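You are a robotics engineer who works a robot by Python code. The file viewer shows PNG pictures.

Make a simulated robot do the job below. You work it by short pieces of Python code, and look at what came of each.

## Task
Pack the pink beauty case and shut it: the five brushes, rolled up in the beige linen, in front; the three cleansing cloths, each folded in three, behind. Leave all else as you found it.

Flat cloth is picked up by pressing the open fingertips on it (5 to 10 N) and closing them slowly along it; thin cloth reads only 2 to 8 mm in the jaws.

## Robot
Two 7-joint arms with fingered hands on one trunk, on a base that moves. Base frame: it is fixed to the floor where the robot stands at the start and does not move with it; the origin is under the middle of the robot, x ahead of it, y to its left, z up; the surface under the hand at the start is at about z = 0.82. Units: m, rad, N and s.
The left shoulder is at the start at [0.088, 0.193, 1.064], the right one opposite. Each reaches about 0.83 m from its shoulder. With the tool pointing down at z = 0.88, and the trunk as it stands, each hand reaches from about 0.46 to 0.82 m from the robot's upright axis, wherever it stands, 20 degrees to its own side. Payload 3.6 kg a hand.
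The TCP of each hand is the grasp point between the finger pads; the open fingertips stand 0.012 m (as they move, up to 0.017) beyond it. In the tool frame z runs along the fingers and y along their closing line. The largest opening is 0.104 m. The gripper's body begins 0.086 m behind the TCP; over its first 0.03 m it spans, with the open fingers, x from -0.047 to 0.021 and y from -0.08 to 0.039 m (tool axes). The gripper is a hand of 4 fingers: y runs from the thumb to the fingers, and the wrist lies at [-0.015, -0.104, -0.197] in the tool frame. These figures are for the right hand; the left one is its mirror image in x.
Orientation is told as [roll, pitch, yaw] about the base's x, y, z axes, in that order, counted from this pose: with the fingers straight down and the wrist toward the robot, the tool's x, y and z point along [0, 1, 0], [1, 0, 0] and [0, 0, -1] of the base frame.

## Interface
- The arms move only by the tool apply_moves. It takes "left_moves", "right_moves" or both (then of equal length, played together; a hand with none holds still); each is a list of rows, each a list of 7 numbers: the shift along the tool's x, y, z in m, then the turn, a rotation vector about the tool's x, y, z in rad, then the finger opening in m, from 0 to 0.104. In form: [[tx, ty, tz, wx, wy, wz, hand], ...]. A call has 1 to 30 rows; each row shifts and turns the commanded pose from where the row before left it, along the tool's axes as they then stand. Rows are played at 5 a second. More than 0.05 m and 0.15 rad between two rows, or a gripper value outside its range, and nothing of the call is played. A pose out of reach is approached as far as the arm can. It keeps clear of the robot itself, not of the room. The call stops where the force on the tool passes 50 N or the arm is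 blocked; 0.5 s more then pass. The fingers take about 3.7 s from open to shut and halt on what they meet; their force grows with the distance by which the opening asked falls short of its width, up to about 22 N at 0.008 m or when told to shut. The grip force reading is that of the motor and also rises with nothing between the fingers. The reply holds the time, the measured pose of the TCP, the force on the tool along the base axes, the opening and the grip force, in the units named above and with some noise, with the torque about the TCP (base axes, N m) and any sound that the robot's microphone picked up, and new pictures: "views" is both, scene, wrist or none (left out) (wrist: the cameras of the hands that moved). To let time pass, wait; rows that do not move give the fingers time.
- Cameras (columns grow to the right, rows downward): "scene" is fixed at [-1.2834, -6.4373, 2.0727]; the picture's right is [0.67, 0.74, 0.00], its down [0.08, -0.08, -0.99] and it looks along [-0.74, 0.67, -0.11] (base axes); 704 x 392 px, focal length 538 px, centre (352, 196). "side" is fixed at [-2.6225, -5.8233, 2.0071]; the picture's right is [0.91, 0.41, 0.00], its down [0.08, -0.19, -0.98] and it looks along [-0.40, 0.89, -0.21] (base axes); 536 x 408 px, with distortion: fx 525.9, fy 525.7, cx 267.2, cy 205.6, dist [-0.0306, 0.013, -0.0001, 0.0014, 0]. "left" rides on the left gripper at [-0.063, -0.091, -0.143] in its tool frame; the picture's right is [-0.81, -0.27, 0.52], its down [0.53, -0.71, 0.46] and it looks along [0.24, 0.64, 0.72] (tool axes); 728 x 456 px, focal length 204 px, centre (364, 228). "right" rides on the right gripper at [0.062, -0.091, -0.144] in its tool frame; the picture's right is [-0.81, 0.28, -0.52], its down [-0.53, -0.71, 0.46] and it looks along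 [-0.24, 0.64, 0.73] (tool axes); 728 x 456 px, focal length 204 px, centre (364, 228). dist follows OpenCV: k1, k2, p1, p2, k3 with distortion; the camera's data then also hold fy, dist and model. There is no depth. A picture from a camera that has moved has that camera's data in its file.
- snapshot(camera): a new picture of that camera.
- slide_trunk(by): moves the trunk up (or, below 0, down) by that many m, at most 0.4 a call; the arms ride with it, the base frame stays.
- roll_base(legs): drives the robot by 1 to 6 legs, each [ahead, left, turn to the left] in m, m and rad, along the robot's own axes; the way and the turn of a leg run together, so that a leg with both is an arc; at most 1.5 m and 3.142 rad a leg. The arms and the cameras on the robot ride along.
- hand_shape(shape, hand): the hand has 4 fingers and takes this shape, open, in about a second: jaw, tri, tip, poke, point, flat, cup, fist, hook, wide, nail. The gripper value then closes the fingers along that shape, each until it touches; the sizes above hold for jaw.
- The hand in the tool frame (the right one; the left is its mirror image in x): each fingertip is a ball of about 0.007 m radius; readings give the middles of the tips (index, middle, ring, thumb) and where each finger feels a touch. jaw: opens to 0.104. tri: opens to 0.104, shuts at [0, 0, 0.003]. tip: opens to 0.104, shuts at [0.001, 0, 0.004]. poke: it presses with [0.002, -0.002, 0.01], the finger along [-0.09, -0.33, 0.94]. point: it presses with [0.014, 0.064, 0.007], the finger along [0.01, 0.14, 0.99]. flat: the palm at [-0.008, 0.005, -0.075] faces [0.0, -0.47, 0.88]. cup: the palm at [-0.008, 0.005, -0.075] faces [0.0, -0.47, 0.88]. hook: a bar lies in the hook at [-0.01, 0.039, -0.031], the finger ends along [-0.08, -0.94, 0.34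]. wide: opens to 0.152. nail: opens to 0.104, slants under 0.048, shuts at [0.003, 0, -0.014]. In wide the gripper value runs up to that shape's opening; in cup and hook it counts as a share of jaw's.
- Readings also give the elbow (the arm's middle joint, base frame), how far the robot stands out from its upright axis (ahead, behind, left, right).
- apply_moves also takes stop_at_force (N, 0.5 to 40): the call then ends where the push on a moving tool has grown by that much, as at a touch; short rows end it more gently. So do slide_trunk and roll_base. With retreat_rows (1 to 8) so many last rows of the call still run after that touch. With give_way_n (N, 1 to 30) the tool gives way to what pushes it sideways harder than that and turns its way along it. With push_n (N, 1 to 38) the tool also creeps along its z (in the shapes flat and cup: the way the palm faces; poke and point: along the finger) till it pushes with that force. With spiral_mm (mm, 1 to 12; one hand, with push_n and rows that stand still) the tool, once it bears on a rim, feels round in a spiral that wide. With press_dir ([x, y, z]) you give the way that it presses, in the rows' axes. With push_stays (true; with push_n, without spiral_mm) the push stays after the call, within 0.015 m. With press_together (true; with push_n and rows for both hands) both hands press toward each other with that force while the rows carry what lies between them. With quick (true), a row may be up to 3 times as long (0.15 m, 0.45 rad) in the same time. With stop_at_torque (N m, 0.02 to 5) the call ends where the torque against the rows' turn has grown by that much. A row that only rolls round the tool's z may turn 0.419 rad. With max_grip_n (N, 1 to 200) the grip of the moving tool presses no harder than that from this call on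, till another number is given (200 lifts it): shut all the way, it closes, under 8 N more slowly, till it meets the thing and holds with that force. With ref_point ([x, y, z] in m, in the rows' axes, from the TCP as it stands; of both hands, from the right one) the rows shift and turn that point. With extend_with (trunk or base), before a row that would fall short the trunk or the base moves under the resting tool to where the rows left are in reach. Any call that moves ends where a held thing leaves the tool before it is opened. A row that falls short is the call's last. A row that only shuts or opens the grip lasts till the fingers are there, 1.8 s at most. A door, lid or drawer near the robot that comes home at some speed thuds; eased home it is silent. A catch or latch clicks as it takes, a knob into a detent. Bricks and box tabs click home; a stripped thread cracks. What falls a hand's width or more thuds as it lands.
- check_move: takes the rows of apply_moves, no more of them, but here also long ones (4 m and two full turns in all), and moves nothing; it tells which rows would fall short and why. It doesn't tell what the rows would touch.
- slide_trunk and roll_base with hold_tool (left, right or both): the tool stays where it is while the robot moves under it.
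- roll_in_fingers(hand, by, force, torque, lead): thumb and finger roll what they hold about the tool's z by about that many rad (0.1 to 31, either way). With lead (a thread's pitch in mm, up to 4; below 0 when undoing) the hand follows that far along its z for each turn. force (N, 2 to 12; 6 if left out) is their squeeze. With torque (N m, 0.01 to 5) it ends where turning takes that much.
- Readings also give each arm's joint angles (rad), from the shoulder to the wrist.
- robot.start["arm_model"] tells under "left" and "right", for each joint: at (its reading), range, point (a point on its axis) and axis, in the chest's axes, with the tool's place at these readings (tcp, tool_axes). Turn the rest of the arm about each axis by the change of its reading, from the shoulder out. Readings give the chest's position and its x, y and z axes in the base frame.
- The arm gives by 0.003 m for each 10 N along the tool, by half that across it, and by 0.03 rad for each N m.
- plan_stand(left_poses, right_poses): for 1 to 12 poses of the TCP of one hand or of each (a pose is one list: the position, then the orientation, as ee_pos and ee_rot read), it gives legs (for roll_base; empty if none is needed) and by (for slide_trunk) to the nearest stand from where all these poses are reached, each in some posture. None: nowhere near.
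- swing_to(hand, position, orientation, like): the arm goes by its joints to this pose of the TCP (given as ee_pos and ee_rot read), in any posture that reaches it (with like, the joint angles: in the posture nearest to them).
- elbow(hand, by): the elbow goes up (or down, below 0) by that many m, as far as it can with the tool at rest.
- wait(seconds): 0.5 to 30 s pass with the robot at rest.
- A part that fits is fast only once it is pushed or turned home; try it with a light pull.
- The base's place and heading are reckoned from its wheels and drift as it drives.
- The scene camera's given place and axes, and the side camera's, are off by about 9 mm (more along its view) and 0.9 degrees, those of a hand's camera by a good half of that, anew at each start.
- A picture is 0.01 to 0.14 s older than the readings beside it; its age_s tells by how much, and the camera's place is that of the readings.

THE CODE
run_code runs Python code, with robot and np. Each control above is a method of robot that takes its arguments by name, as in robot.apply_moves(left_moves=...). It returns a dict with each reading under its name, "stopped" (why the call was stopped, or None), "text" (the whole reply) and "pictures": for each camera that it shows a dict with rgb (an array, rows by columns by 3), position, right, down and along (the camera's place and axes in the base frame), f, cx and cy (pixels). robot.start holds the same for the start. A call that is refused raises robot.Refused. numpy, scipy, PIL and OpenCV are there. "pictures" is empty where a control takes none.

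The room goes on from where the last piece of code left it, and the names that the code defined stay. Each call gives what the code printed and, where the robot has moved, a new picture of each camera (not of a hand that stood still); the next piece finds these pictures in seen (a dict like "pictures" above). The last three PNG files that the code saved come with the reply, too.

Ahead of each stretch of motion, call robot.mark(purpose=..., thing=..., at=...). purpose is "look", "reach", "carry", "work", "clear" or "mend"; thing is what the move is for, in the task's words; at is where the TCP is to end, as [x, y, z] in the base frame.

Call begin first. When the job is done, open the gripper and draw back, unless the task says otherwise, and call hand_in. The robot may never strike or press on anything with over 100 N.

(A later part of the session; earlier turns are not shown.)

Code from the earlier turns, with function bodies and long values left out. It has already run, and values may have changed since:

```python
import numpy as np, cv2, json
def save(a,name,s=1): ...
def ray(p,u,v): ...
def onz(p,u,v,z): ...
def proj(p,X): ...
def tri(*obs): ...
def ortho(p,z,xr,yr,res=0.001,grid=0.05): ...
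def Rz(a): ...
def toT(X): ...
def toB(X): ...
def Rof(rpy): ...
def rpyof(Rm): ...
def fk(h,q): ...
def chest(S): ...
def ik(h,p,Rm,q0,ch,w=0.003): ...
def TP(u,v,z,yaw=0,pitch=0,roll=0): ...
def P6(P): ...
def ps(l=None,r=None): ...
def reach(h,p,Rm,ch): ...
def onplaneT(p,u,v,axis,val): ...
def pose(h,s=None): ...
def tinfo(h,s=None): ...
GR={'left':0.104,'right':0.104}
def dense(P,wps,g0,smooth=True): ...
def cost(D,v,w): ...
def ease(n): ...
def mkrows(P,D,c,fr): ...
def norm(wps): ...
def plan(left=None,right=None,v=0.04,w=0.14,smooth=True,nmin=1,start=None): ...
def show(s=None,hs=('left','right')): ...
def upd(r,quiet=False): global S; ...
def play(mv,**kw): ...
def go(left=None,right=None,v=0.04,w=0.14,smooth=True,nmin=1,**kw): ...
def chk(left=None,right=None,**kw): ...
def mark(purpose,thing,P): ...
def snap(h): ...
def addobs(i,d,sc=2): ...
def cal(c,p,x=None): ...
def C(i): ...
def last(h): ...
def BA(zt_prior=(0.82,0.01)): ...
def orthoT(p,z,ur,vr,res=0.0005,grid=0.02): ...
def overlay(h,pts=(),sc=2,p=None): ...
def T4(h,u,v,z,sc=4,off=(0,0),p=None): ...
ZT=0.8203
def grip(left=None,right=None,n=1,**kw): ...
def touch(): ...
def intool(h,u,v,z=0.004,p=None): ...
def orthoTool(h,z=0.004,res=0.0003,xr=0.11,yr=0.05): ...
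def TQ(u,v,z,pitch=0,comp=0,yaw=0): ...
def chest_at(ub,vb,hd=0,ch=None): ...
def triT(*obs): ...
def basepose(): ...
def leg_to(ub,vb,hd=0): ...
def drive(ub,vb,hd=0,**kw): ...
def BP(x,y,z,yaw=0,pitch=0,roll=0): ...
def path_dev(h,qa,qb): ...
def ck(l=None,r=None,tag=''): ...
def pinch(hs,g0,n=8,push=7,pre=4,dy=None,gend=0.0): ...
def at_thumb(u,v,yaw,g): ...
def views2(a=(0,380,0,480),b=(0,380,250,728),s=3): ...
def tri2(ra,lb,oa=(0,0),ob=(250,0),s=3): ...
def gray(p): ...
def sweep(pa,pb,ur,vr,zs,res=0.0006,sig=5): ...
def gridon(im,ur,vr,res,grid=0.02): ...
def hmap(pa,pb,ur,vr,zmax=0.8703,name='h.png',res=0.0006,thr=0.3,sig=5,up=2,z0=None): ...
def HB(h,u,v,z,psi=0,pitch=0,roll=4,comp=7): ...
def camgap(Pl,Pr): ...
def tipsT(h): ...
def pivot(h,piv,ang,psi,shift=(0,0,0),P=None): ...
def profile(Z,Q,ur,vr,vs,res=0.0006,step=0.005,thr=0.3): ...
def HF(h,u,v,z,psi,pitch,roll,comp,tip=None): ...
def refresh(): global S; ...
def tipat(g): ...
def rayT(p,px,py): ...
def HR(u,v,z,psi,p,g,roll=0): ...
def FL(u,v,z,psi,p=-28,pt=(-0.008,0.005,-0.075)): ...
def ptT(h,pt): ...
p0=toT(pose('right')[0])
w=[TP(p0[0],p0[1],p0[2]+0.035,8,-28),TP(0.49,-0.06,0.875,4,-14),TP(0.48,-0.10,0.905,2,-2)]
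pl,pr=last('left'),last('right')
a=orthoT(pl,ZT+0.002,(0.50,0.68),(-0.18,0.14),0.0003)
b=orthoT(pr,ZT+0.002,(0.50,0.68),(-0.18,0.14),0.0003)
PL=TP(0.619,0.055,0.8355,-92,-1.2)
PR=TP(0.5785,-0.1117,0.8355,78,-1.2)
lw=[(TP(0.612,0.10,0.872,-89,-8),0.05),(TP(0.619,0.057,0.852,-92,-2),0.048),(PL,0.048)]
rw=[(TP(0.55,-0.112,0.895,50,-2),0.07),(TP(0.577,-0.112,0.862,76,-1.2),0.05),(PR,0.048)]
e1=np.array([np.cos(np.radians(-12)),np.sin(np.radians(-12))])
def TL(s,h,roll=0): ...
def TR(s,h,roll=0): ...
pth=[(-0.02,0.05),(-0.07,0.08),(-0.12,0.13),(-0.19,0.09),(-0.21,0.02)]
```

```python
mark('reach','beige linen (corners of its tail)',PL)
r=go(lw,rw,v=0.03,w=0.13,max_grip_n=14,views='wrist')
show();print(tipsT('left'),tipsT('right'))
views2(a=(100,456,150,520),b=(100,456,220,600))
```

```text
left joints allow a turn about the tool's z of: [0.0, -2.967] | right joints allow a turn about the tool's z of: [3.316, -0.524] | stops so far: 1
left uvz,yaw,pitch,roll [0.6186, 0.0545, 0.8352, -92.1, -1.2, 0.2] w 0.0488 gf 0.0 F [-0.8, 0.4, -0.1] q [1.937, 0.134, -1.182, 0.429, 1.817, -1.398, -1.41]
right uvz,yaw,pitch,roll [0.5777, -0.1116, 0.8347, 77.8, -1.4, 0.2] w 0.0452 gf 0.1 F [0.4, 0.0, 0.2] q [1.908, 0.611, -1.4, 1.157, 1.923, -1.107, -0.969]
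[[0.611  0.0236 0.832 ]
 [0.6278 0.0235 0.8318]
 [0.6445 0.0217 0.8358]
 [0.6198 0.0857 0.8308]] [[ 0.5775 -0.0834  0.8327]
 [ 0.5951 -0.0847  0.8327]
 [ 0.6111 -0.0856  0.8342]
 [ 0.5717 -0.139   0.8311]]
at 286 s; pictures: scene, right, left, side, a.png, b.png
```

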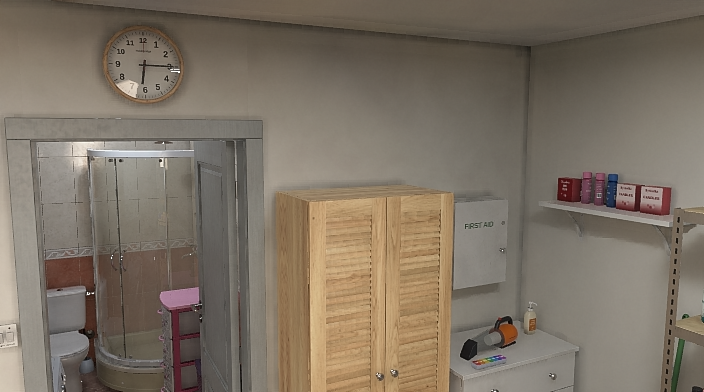

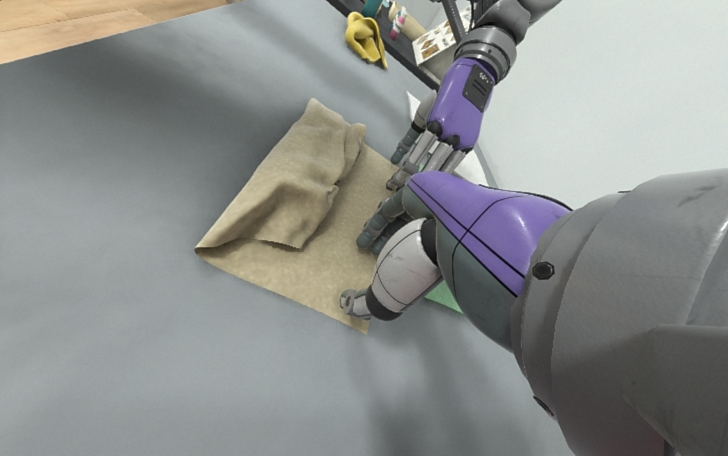

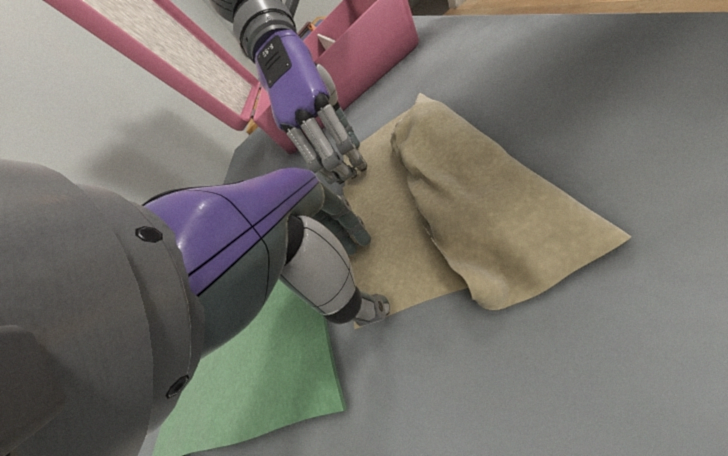

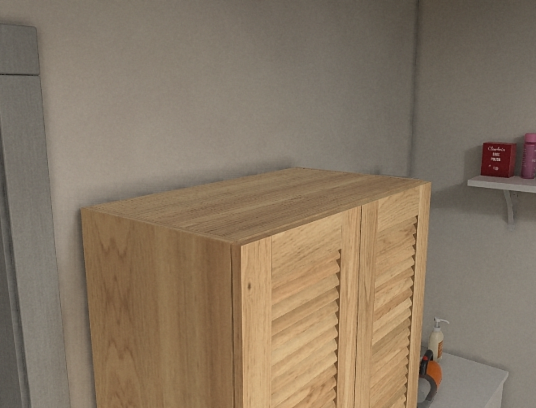

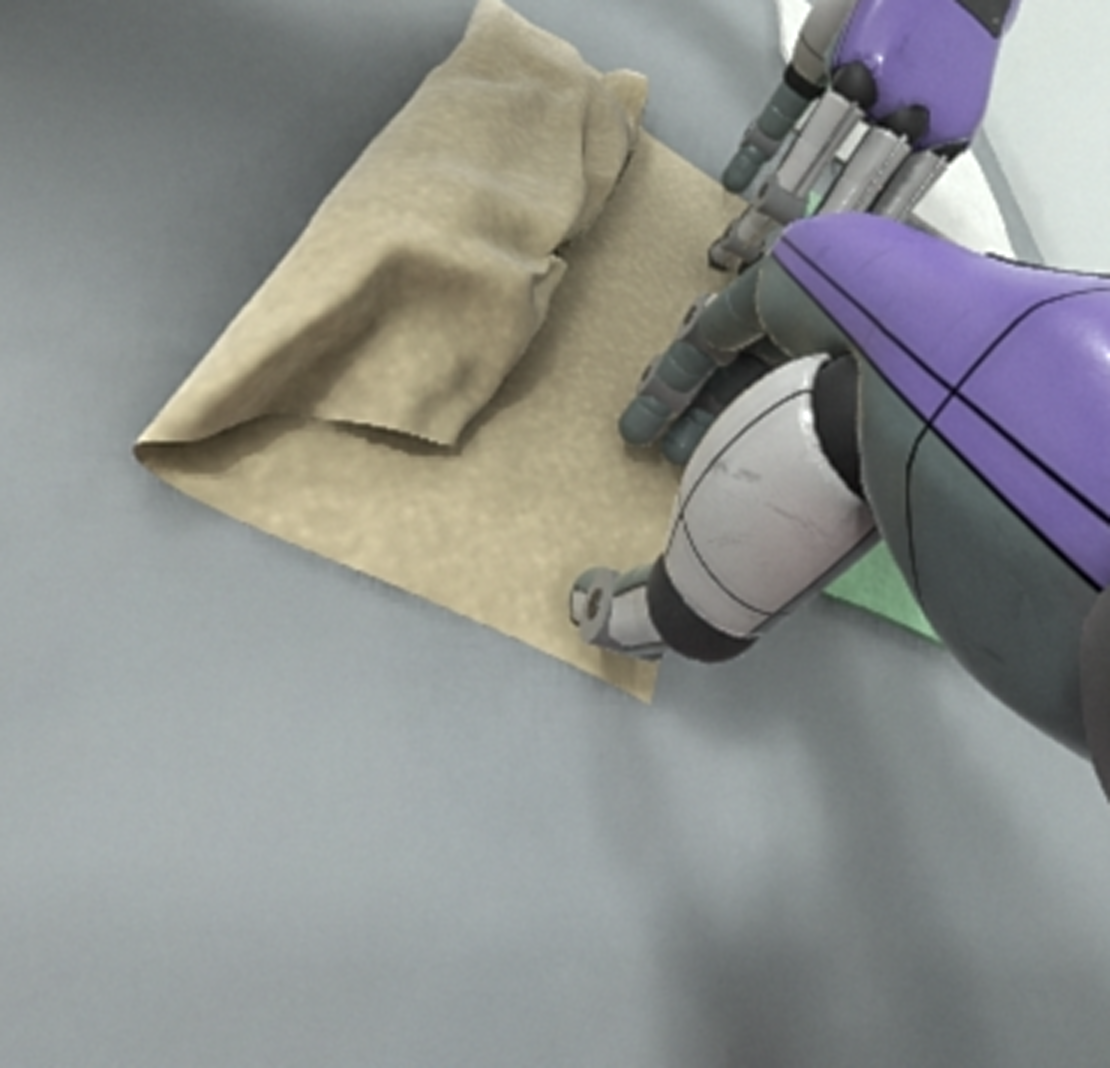

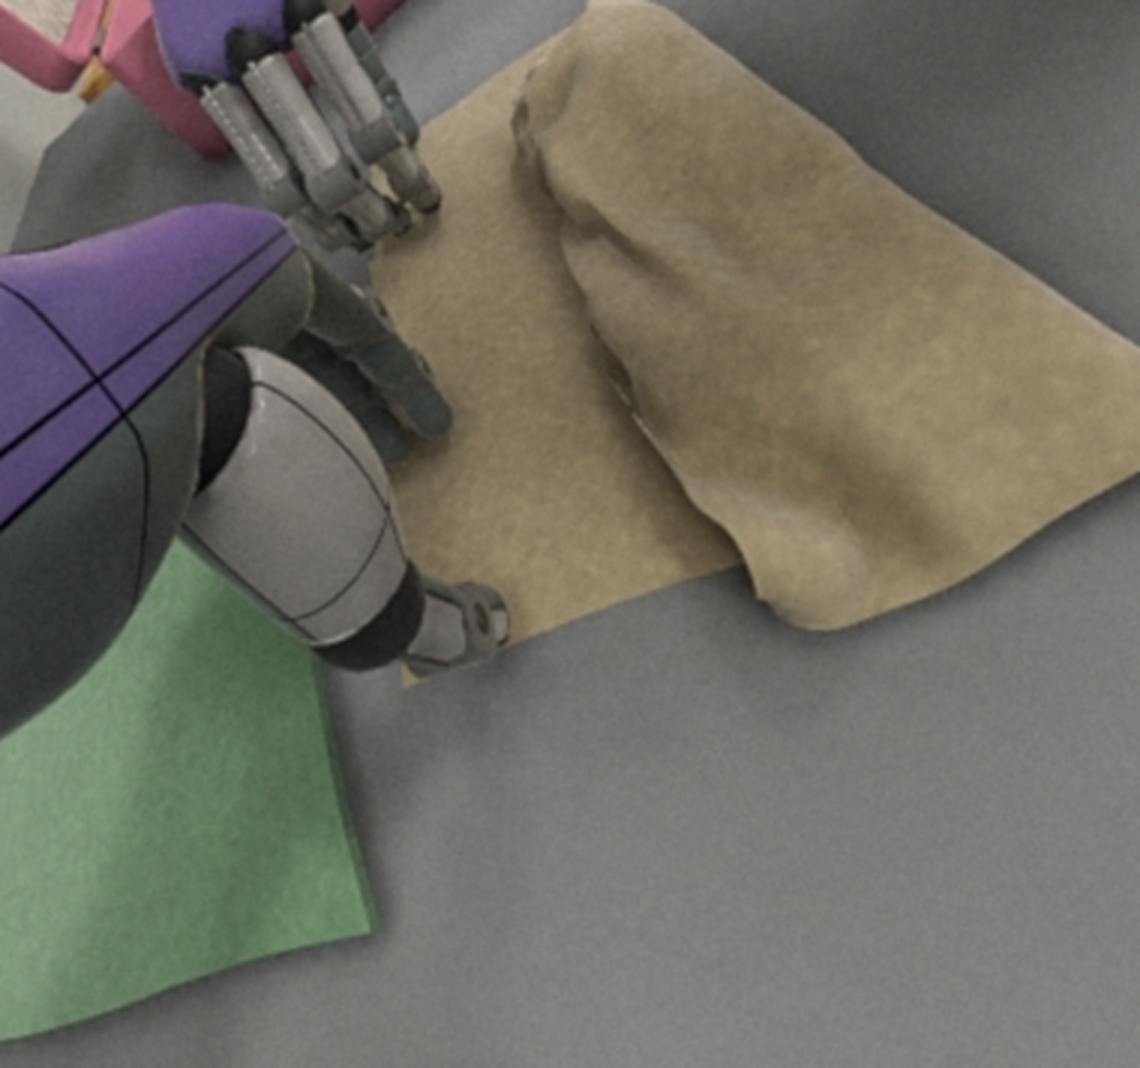

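```python
mark('work','beige linen (pinch the corners)',TL(0,0.012))
r=pinch(['left','right'],0.048,n=16,push=7,pre=4,dy=0.018)
show();print(tipsT('left'),tipsT('right'))
views2(a=(100,456,150,520),b=(100,456,220,600))
```

```text
left_touch: [[-0.0095, 0.0115, 0.0114], -, -, -] | right_touch: [[0.0096, 0.0089, 0.0112], -, -, -] | left joints allow a turn about the tool's z of: [0.0, -2.967] | right joints allow a turn about the tool's z of: [3.316, -0.524] | stops so far: 1
left uvz,yaw,pitch,roll [0.6173, 0.0375, 0.8306, -92.1, -1.5, -0.1] w 0.0097 gf 13.8 F [-1.1, 2.2, 7.0] q [1.944, 0.058, -1.168, 0.321, 1.808, -1.395, -1.445]
right uvz,yaw,pitch,roll [0.5818, -0.0939, 0.8309, 78.2, -1.6, 0.0] w 0.009 gf 14.4 F [-1.2, -0.8, 7.0] q [1.899, 0.56, -1.391, 1.119, 1.908, -1.1, -0.969]
[[0.6103 0.0276 0.8274]
 [0.6281 0.0293 0.829 ]
 [0.6439 0.0279 0.8298]
 [0.6166 0.0394 0.8301]] [[ 0.5774 -0.0849  0.8285]
 [ 0.5944 -0.0864  0.8293]
 [ 0.6097 -0.091   0.8296]
 [ 0.5804 -0.0991  0.8301]]
at 291 s; pictures: scene, right, left, side, a.png, b.png
```

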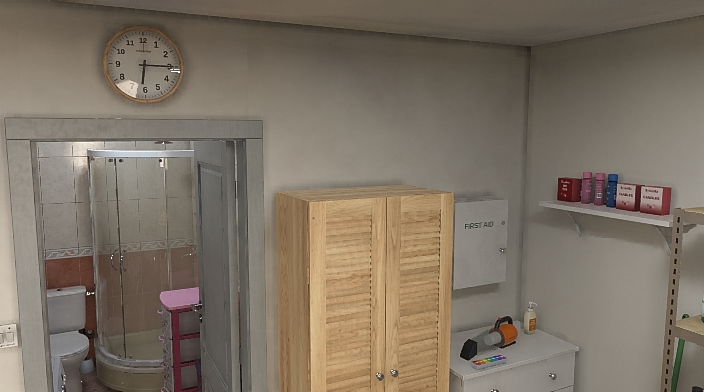

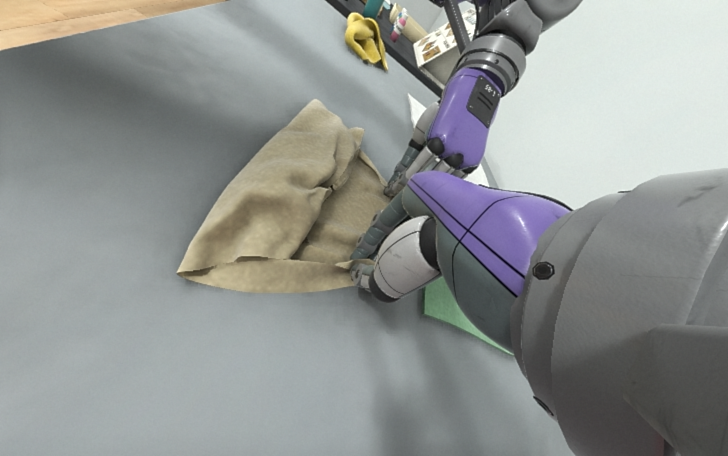

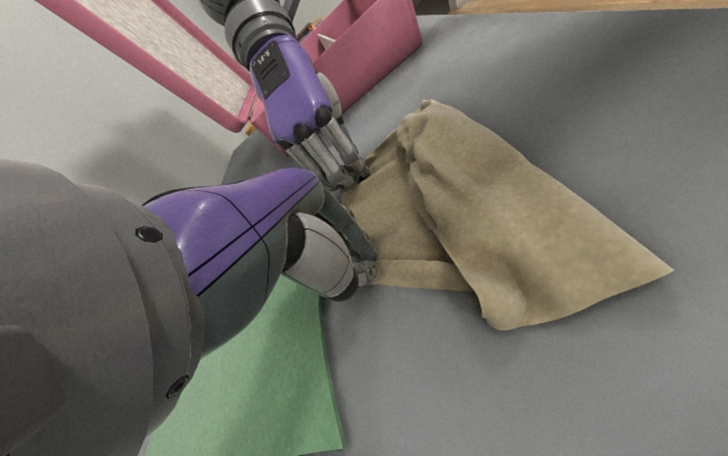

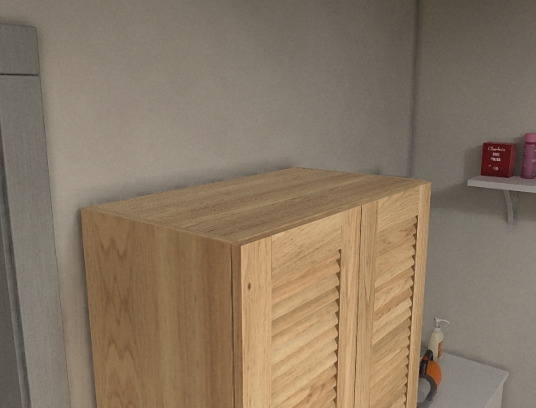

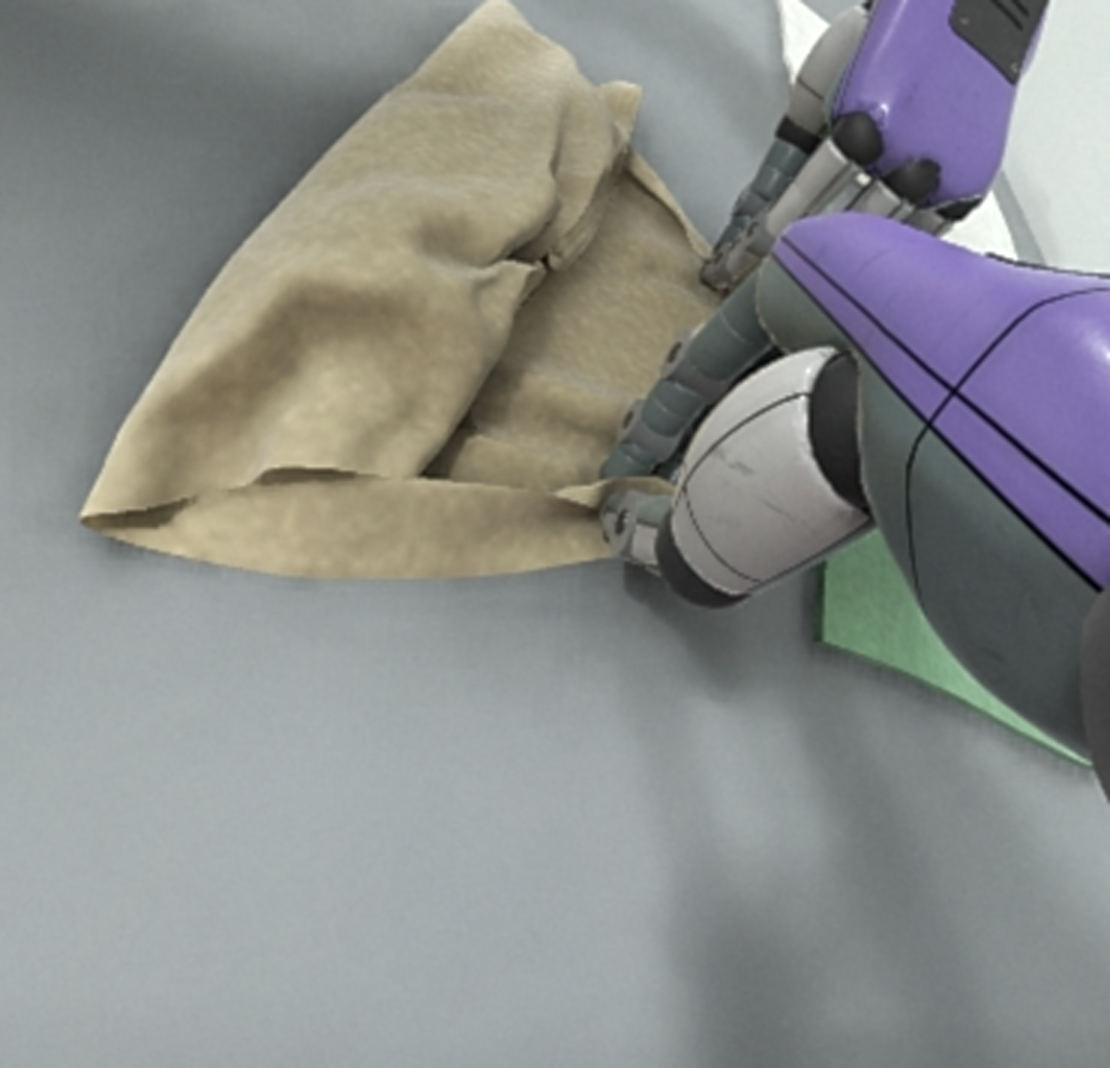

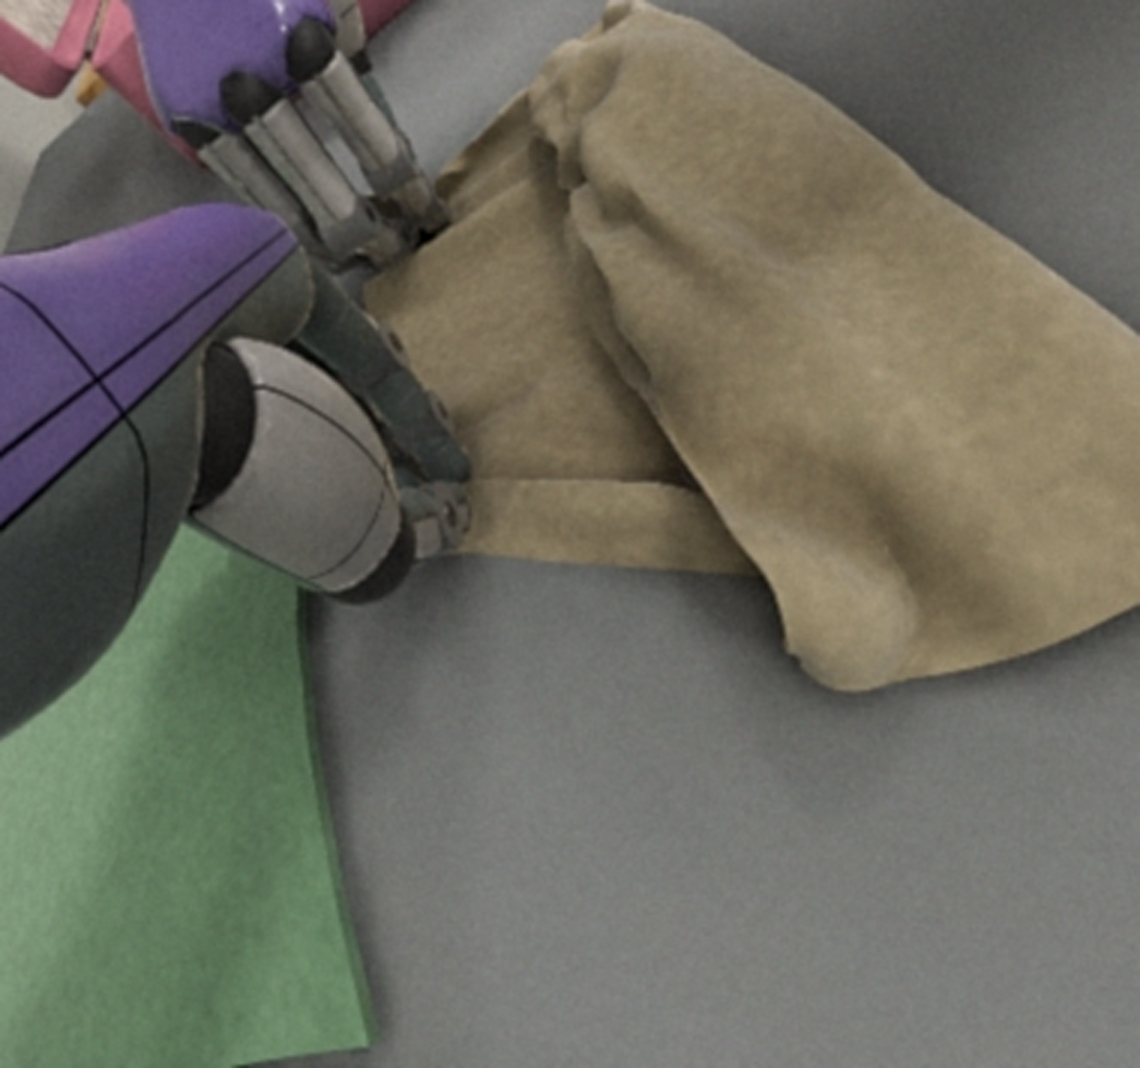

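```python
def TL(s,h,roll=0,dv=0): return TP(0.6173+s*e1[0],0.0375+s*e1[1]+dv,ZT+h,-92,-1.5,roll)
def TR(s,h,roll=0,dv=0): return TP(0.5818+s*e1[0],-0.0939+s*e1[1]-dv,ZT+h,78,-1.5,-roll)
pth=[(-0.003,0.025,3),(-0.018,0.052,10),(-0.045,0.070,18),(-0.07,0.088,22)]
ck([TL(*p) for p in pth],[TR(*p) for p in pth],'lift')
mark('work','beige linen (wrap the tail over the brushes)',TL(*pth[-1]))
r=go([TL(*p) for p in pth],[TR(*p) for p in pth],v=0.01,w=0.08,views='wrist')
show()
views2(a=(60,456,100,520),b=(60,456,220,640))
```

```text
lift | every row is in reach
   left joints allow a turn about the tool's z of: [2.443, -2.269] | right joints allow a turn about the tool's z of: [1.92, -2.967] | stops so far: 1
left uvz,yaw,pitch,roll [0.5489, 0.0515, 0.9049, -92.1, -1.1, 22.0] w 0.0094 gf 13.9 F [-0.7, 0.5, -0.2] q [1.841, 0.663, -1.192, 1.644, 1.538, -1.044, -0.846]
right uvz,yaw,pitch,roll [0.5135, -0.079, 0.9041, 77.9, -0.9, -22.0] w 0.0062 gf 14.3 F [0.2, 0.3, 0.2] q [2.021, 0.869, -1.471, 1.925, 1.381, -0.866, -0.396]
at 294 s; pictures: scene, right, left, side, a.png, b.png
```

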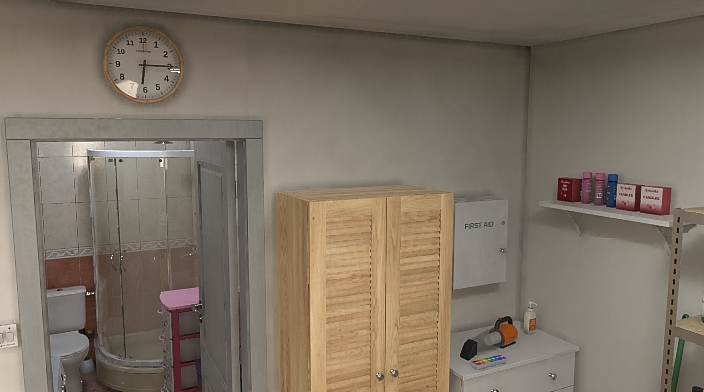

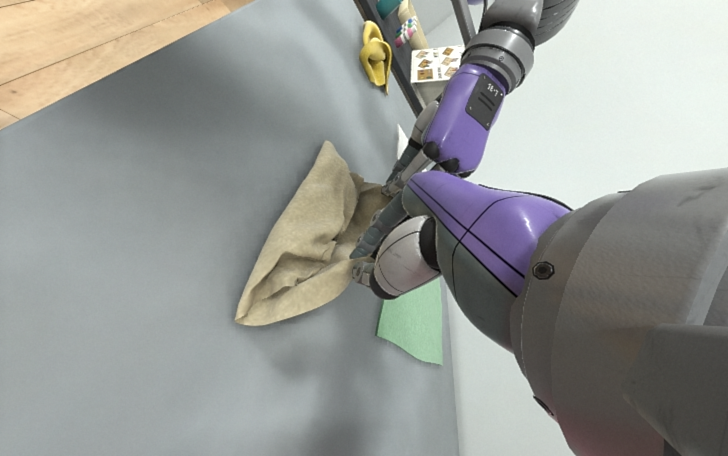

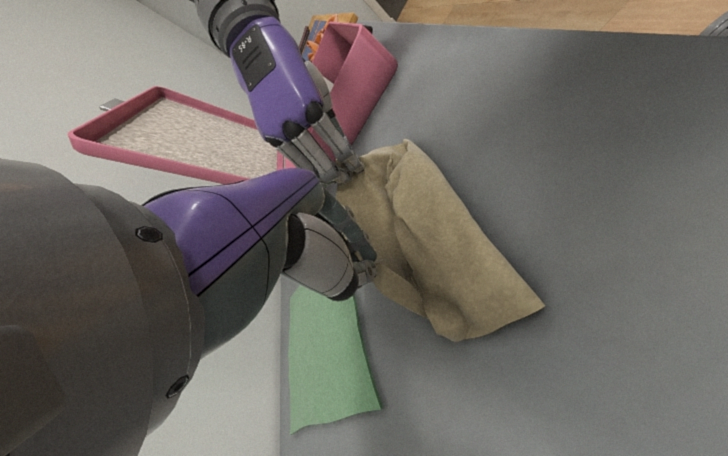

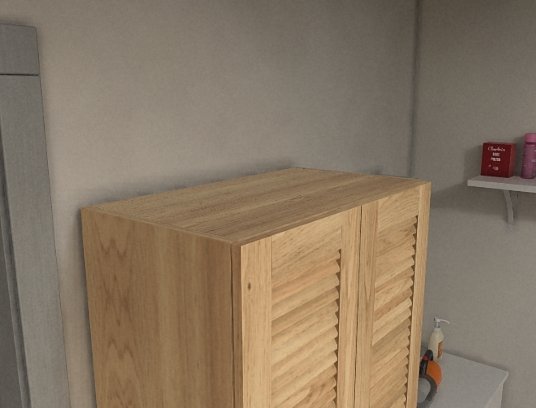

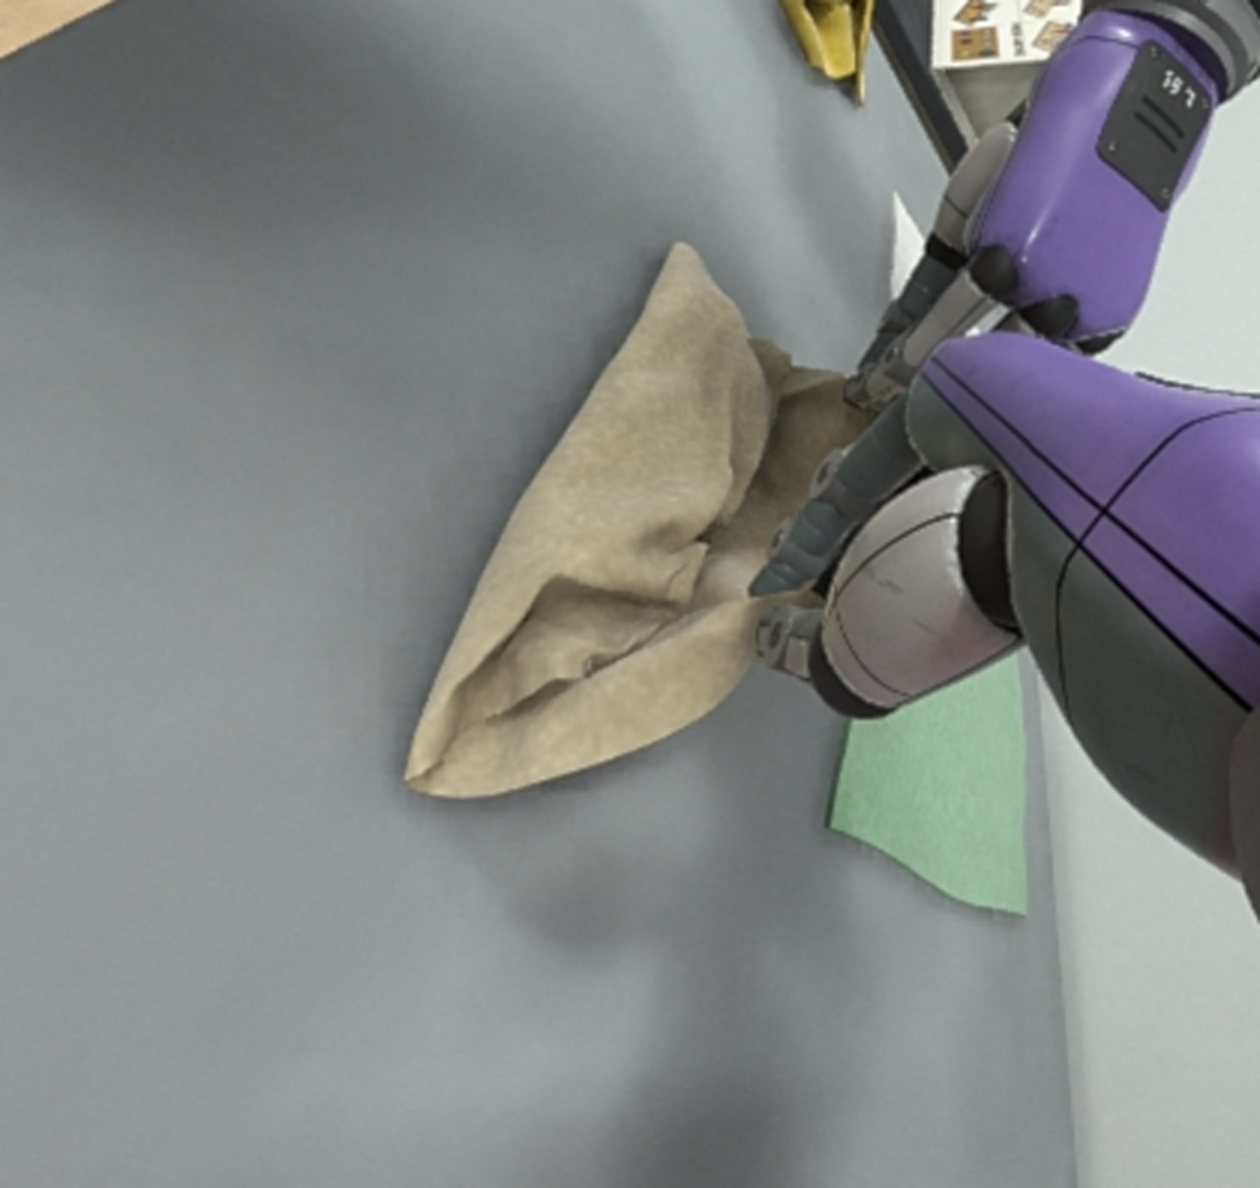

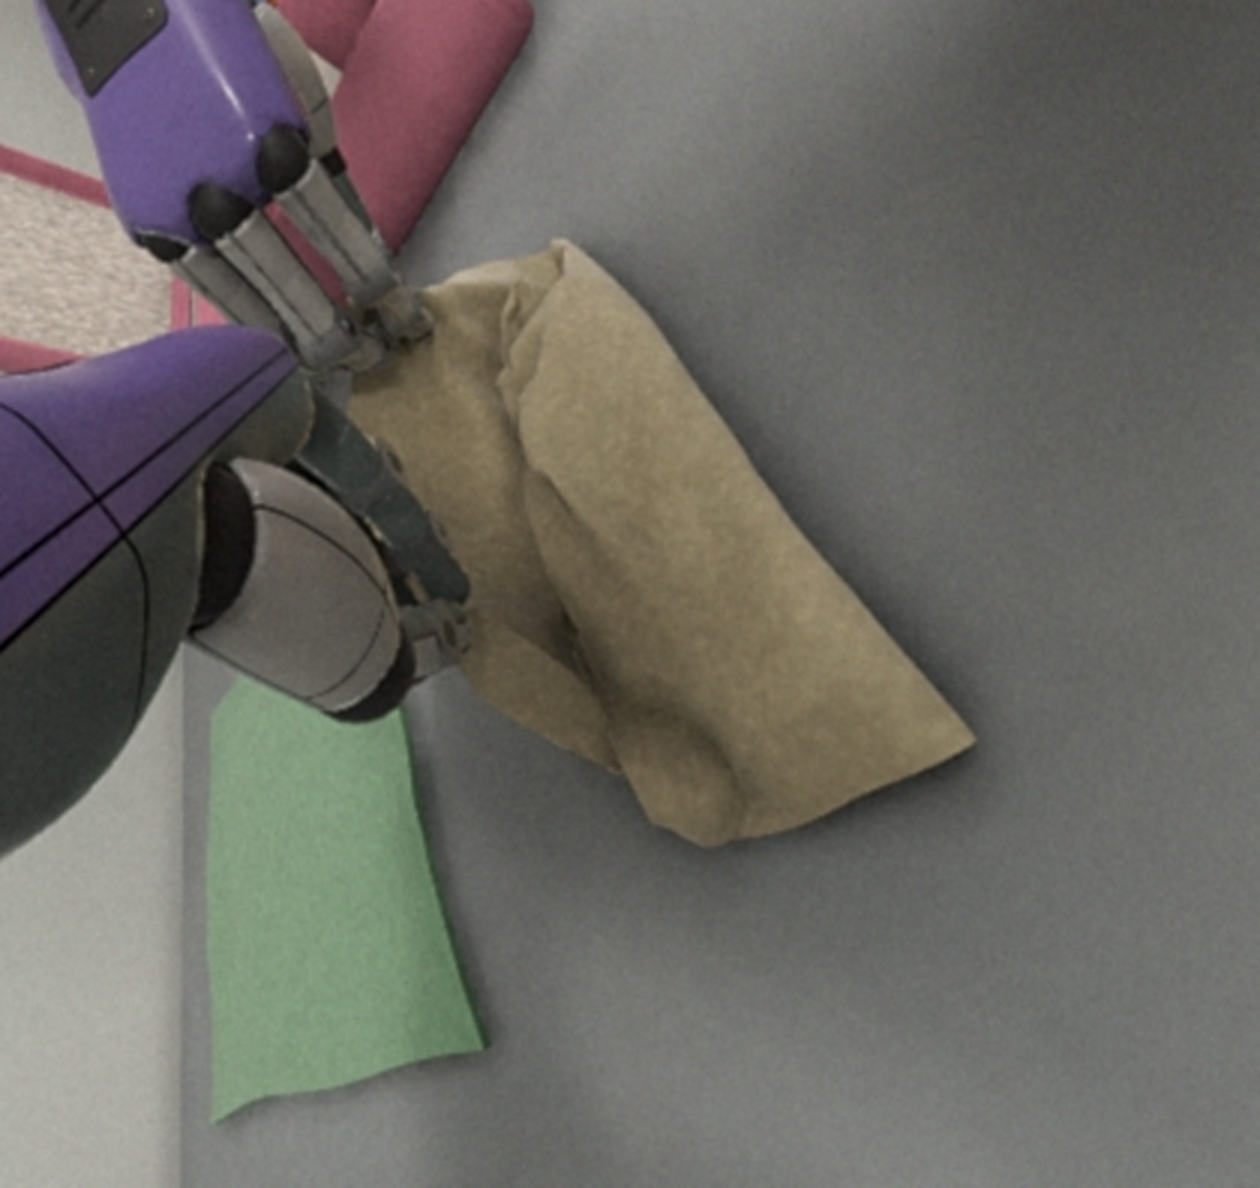

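```python
pl,pr=last('left'),last('right')
print(toT(pl['position']),toT(pr['position']))
a=orthoT(pl,ZT+0.015,(0.38,0.62),(-0.18,0.18),0.0004);b=orthoT(pr,ZT+0.015,(0.38,0.62),(-0.18,0.18),0.0004)
save(np.hstack([a,b]),'c.png')
Z,Q=hmap(pl,pr,(0.40,0.57),(-0.12,0.12),zmax=0.8903)
```

```text
[0.44242278 0.14511803 1.01262441] [ 0.38921416 -0.14879717  1.0172483 ]
at 294 s; pictures: c.png, h.png
```

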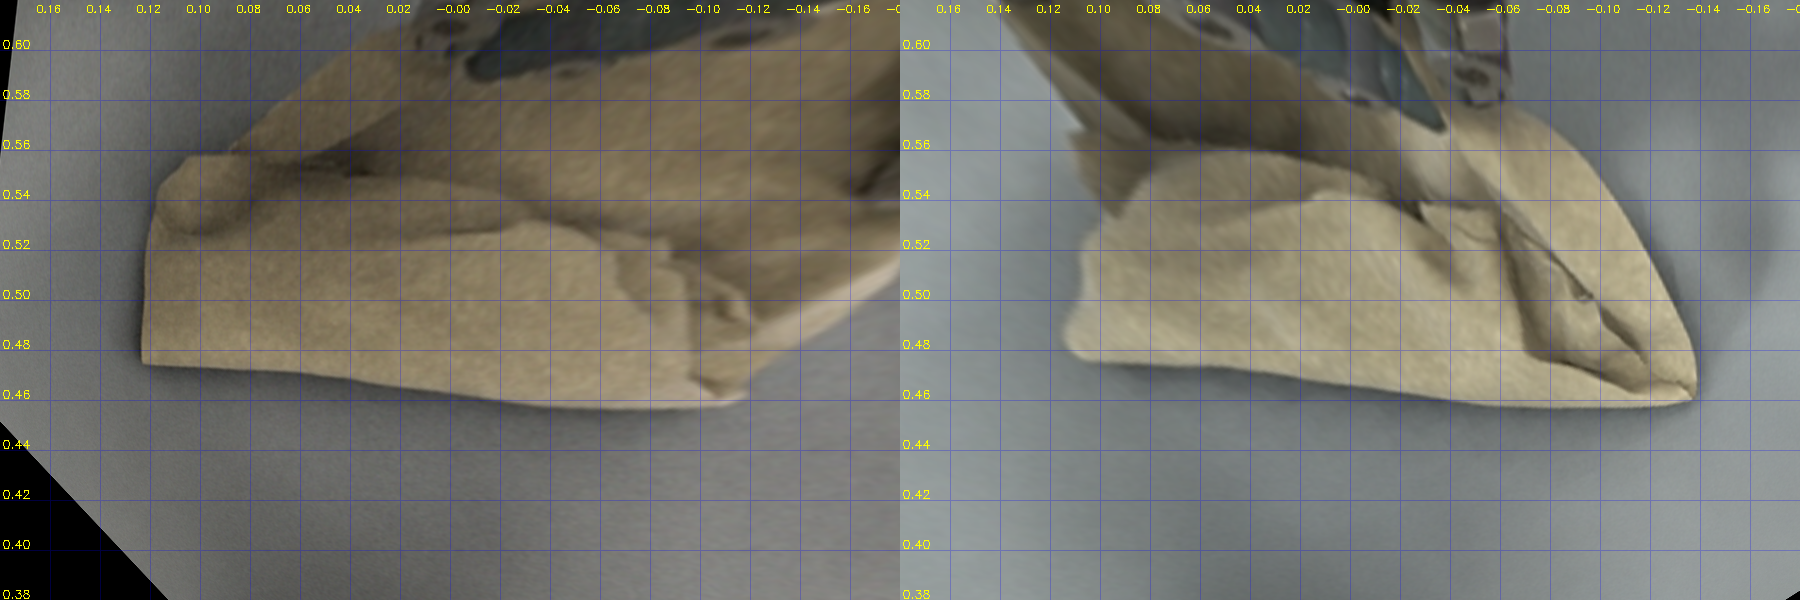

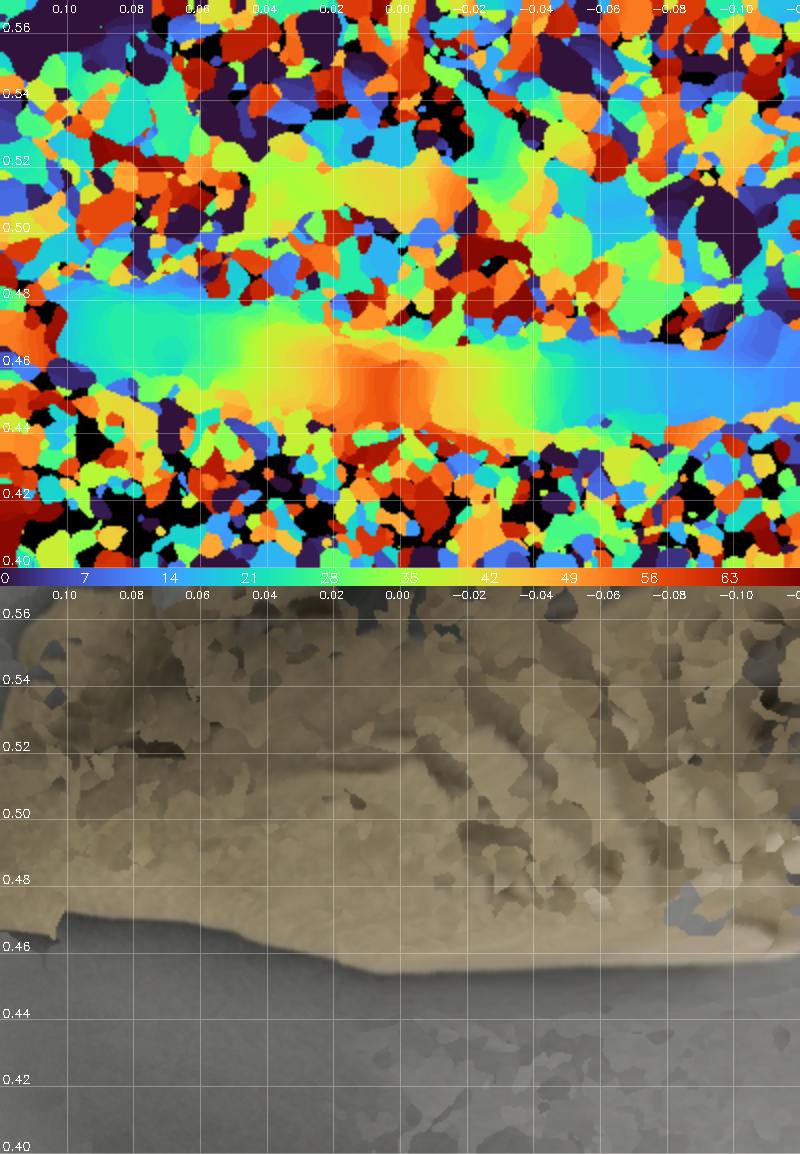

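```python
pth=[(-0.09,0.107,24),(-0.112,0.122,25)]
mark('work','beige linen (wrap the tail over the brushes)',TL(*pth[-1]))
r=go([TL(*p) for p in pth],[TR(*p) for p in pth],v=0.008,w=0.08,views='wrist')
show()
views2(a=(60,456,100,520),b=(60,456,220,640))
pl,pr=last('left'),last('right')
a=orthoT(pl,ZT+0.02,(0.38,0.62),(-0.18,0.18),0.0004);b=orthoT(pr,ZT+0.02,(0.38,0.62),(-0.18,0.18),0.0004)
save(np.hstack([a,b]),'c.png')
```

```text
left joints allow a turn about the tool's z of: [2.793, -2.094] | right joints allow a turn about the tool's z of: [1.571, -3.316] | stops so far: 1
left uvz,yaw,pitch,roll [0.5082, 0.0608, 0.9421, -92.0, -1.5, 24.9] w 0.0094 gf 14.3 F [-1.1, 0.5, -0.5] q [1.862, 0.782, -1.15, 1.885, 1.496, -1.059, -0.702]
right uvz,yaw,pitch,roll [0.4727, -0.0709, 0.9422, 78.0, -1.7, -25.0] w 0.0062 gf 14.2 F [0.3, -0.2, 0.3] q [2.07, 0.934, -1.424, 2.136, 1.297, -0.93, -0.225]
at 296 s; pictures: scene, right, left, side, a.png, b.png, c.png
```

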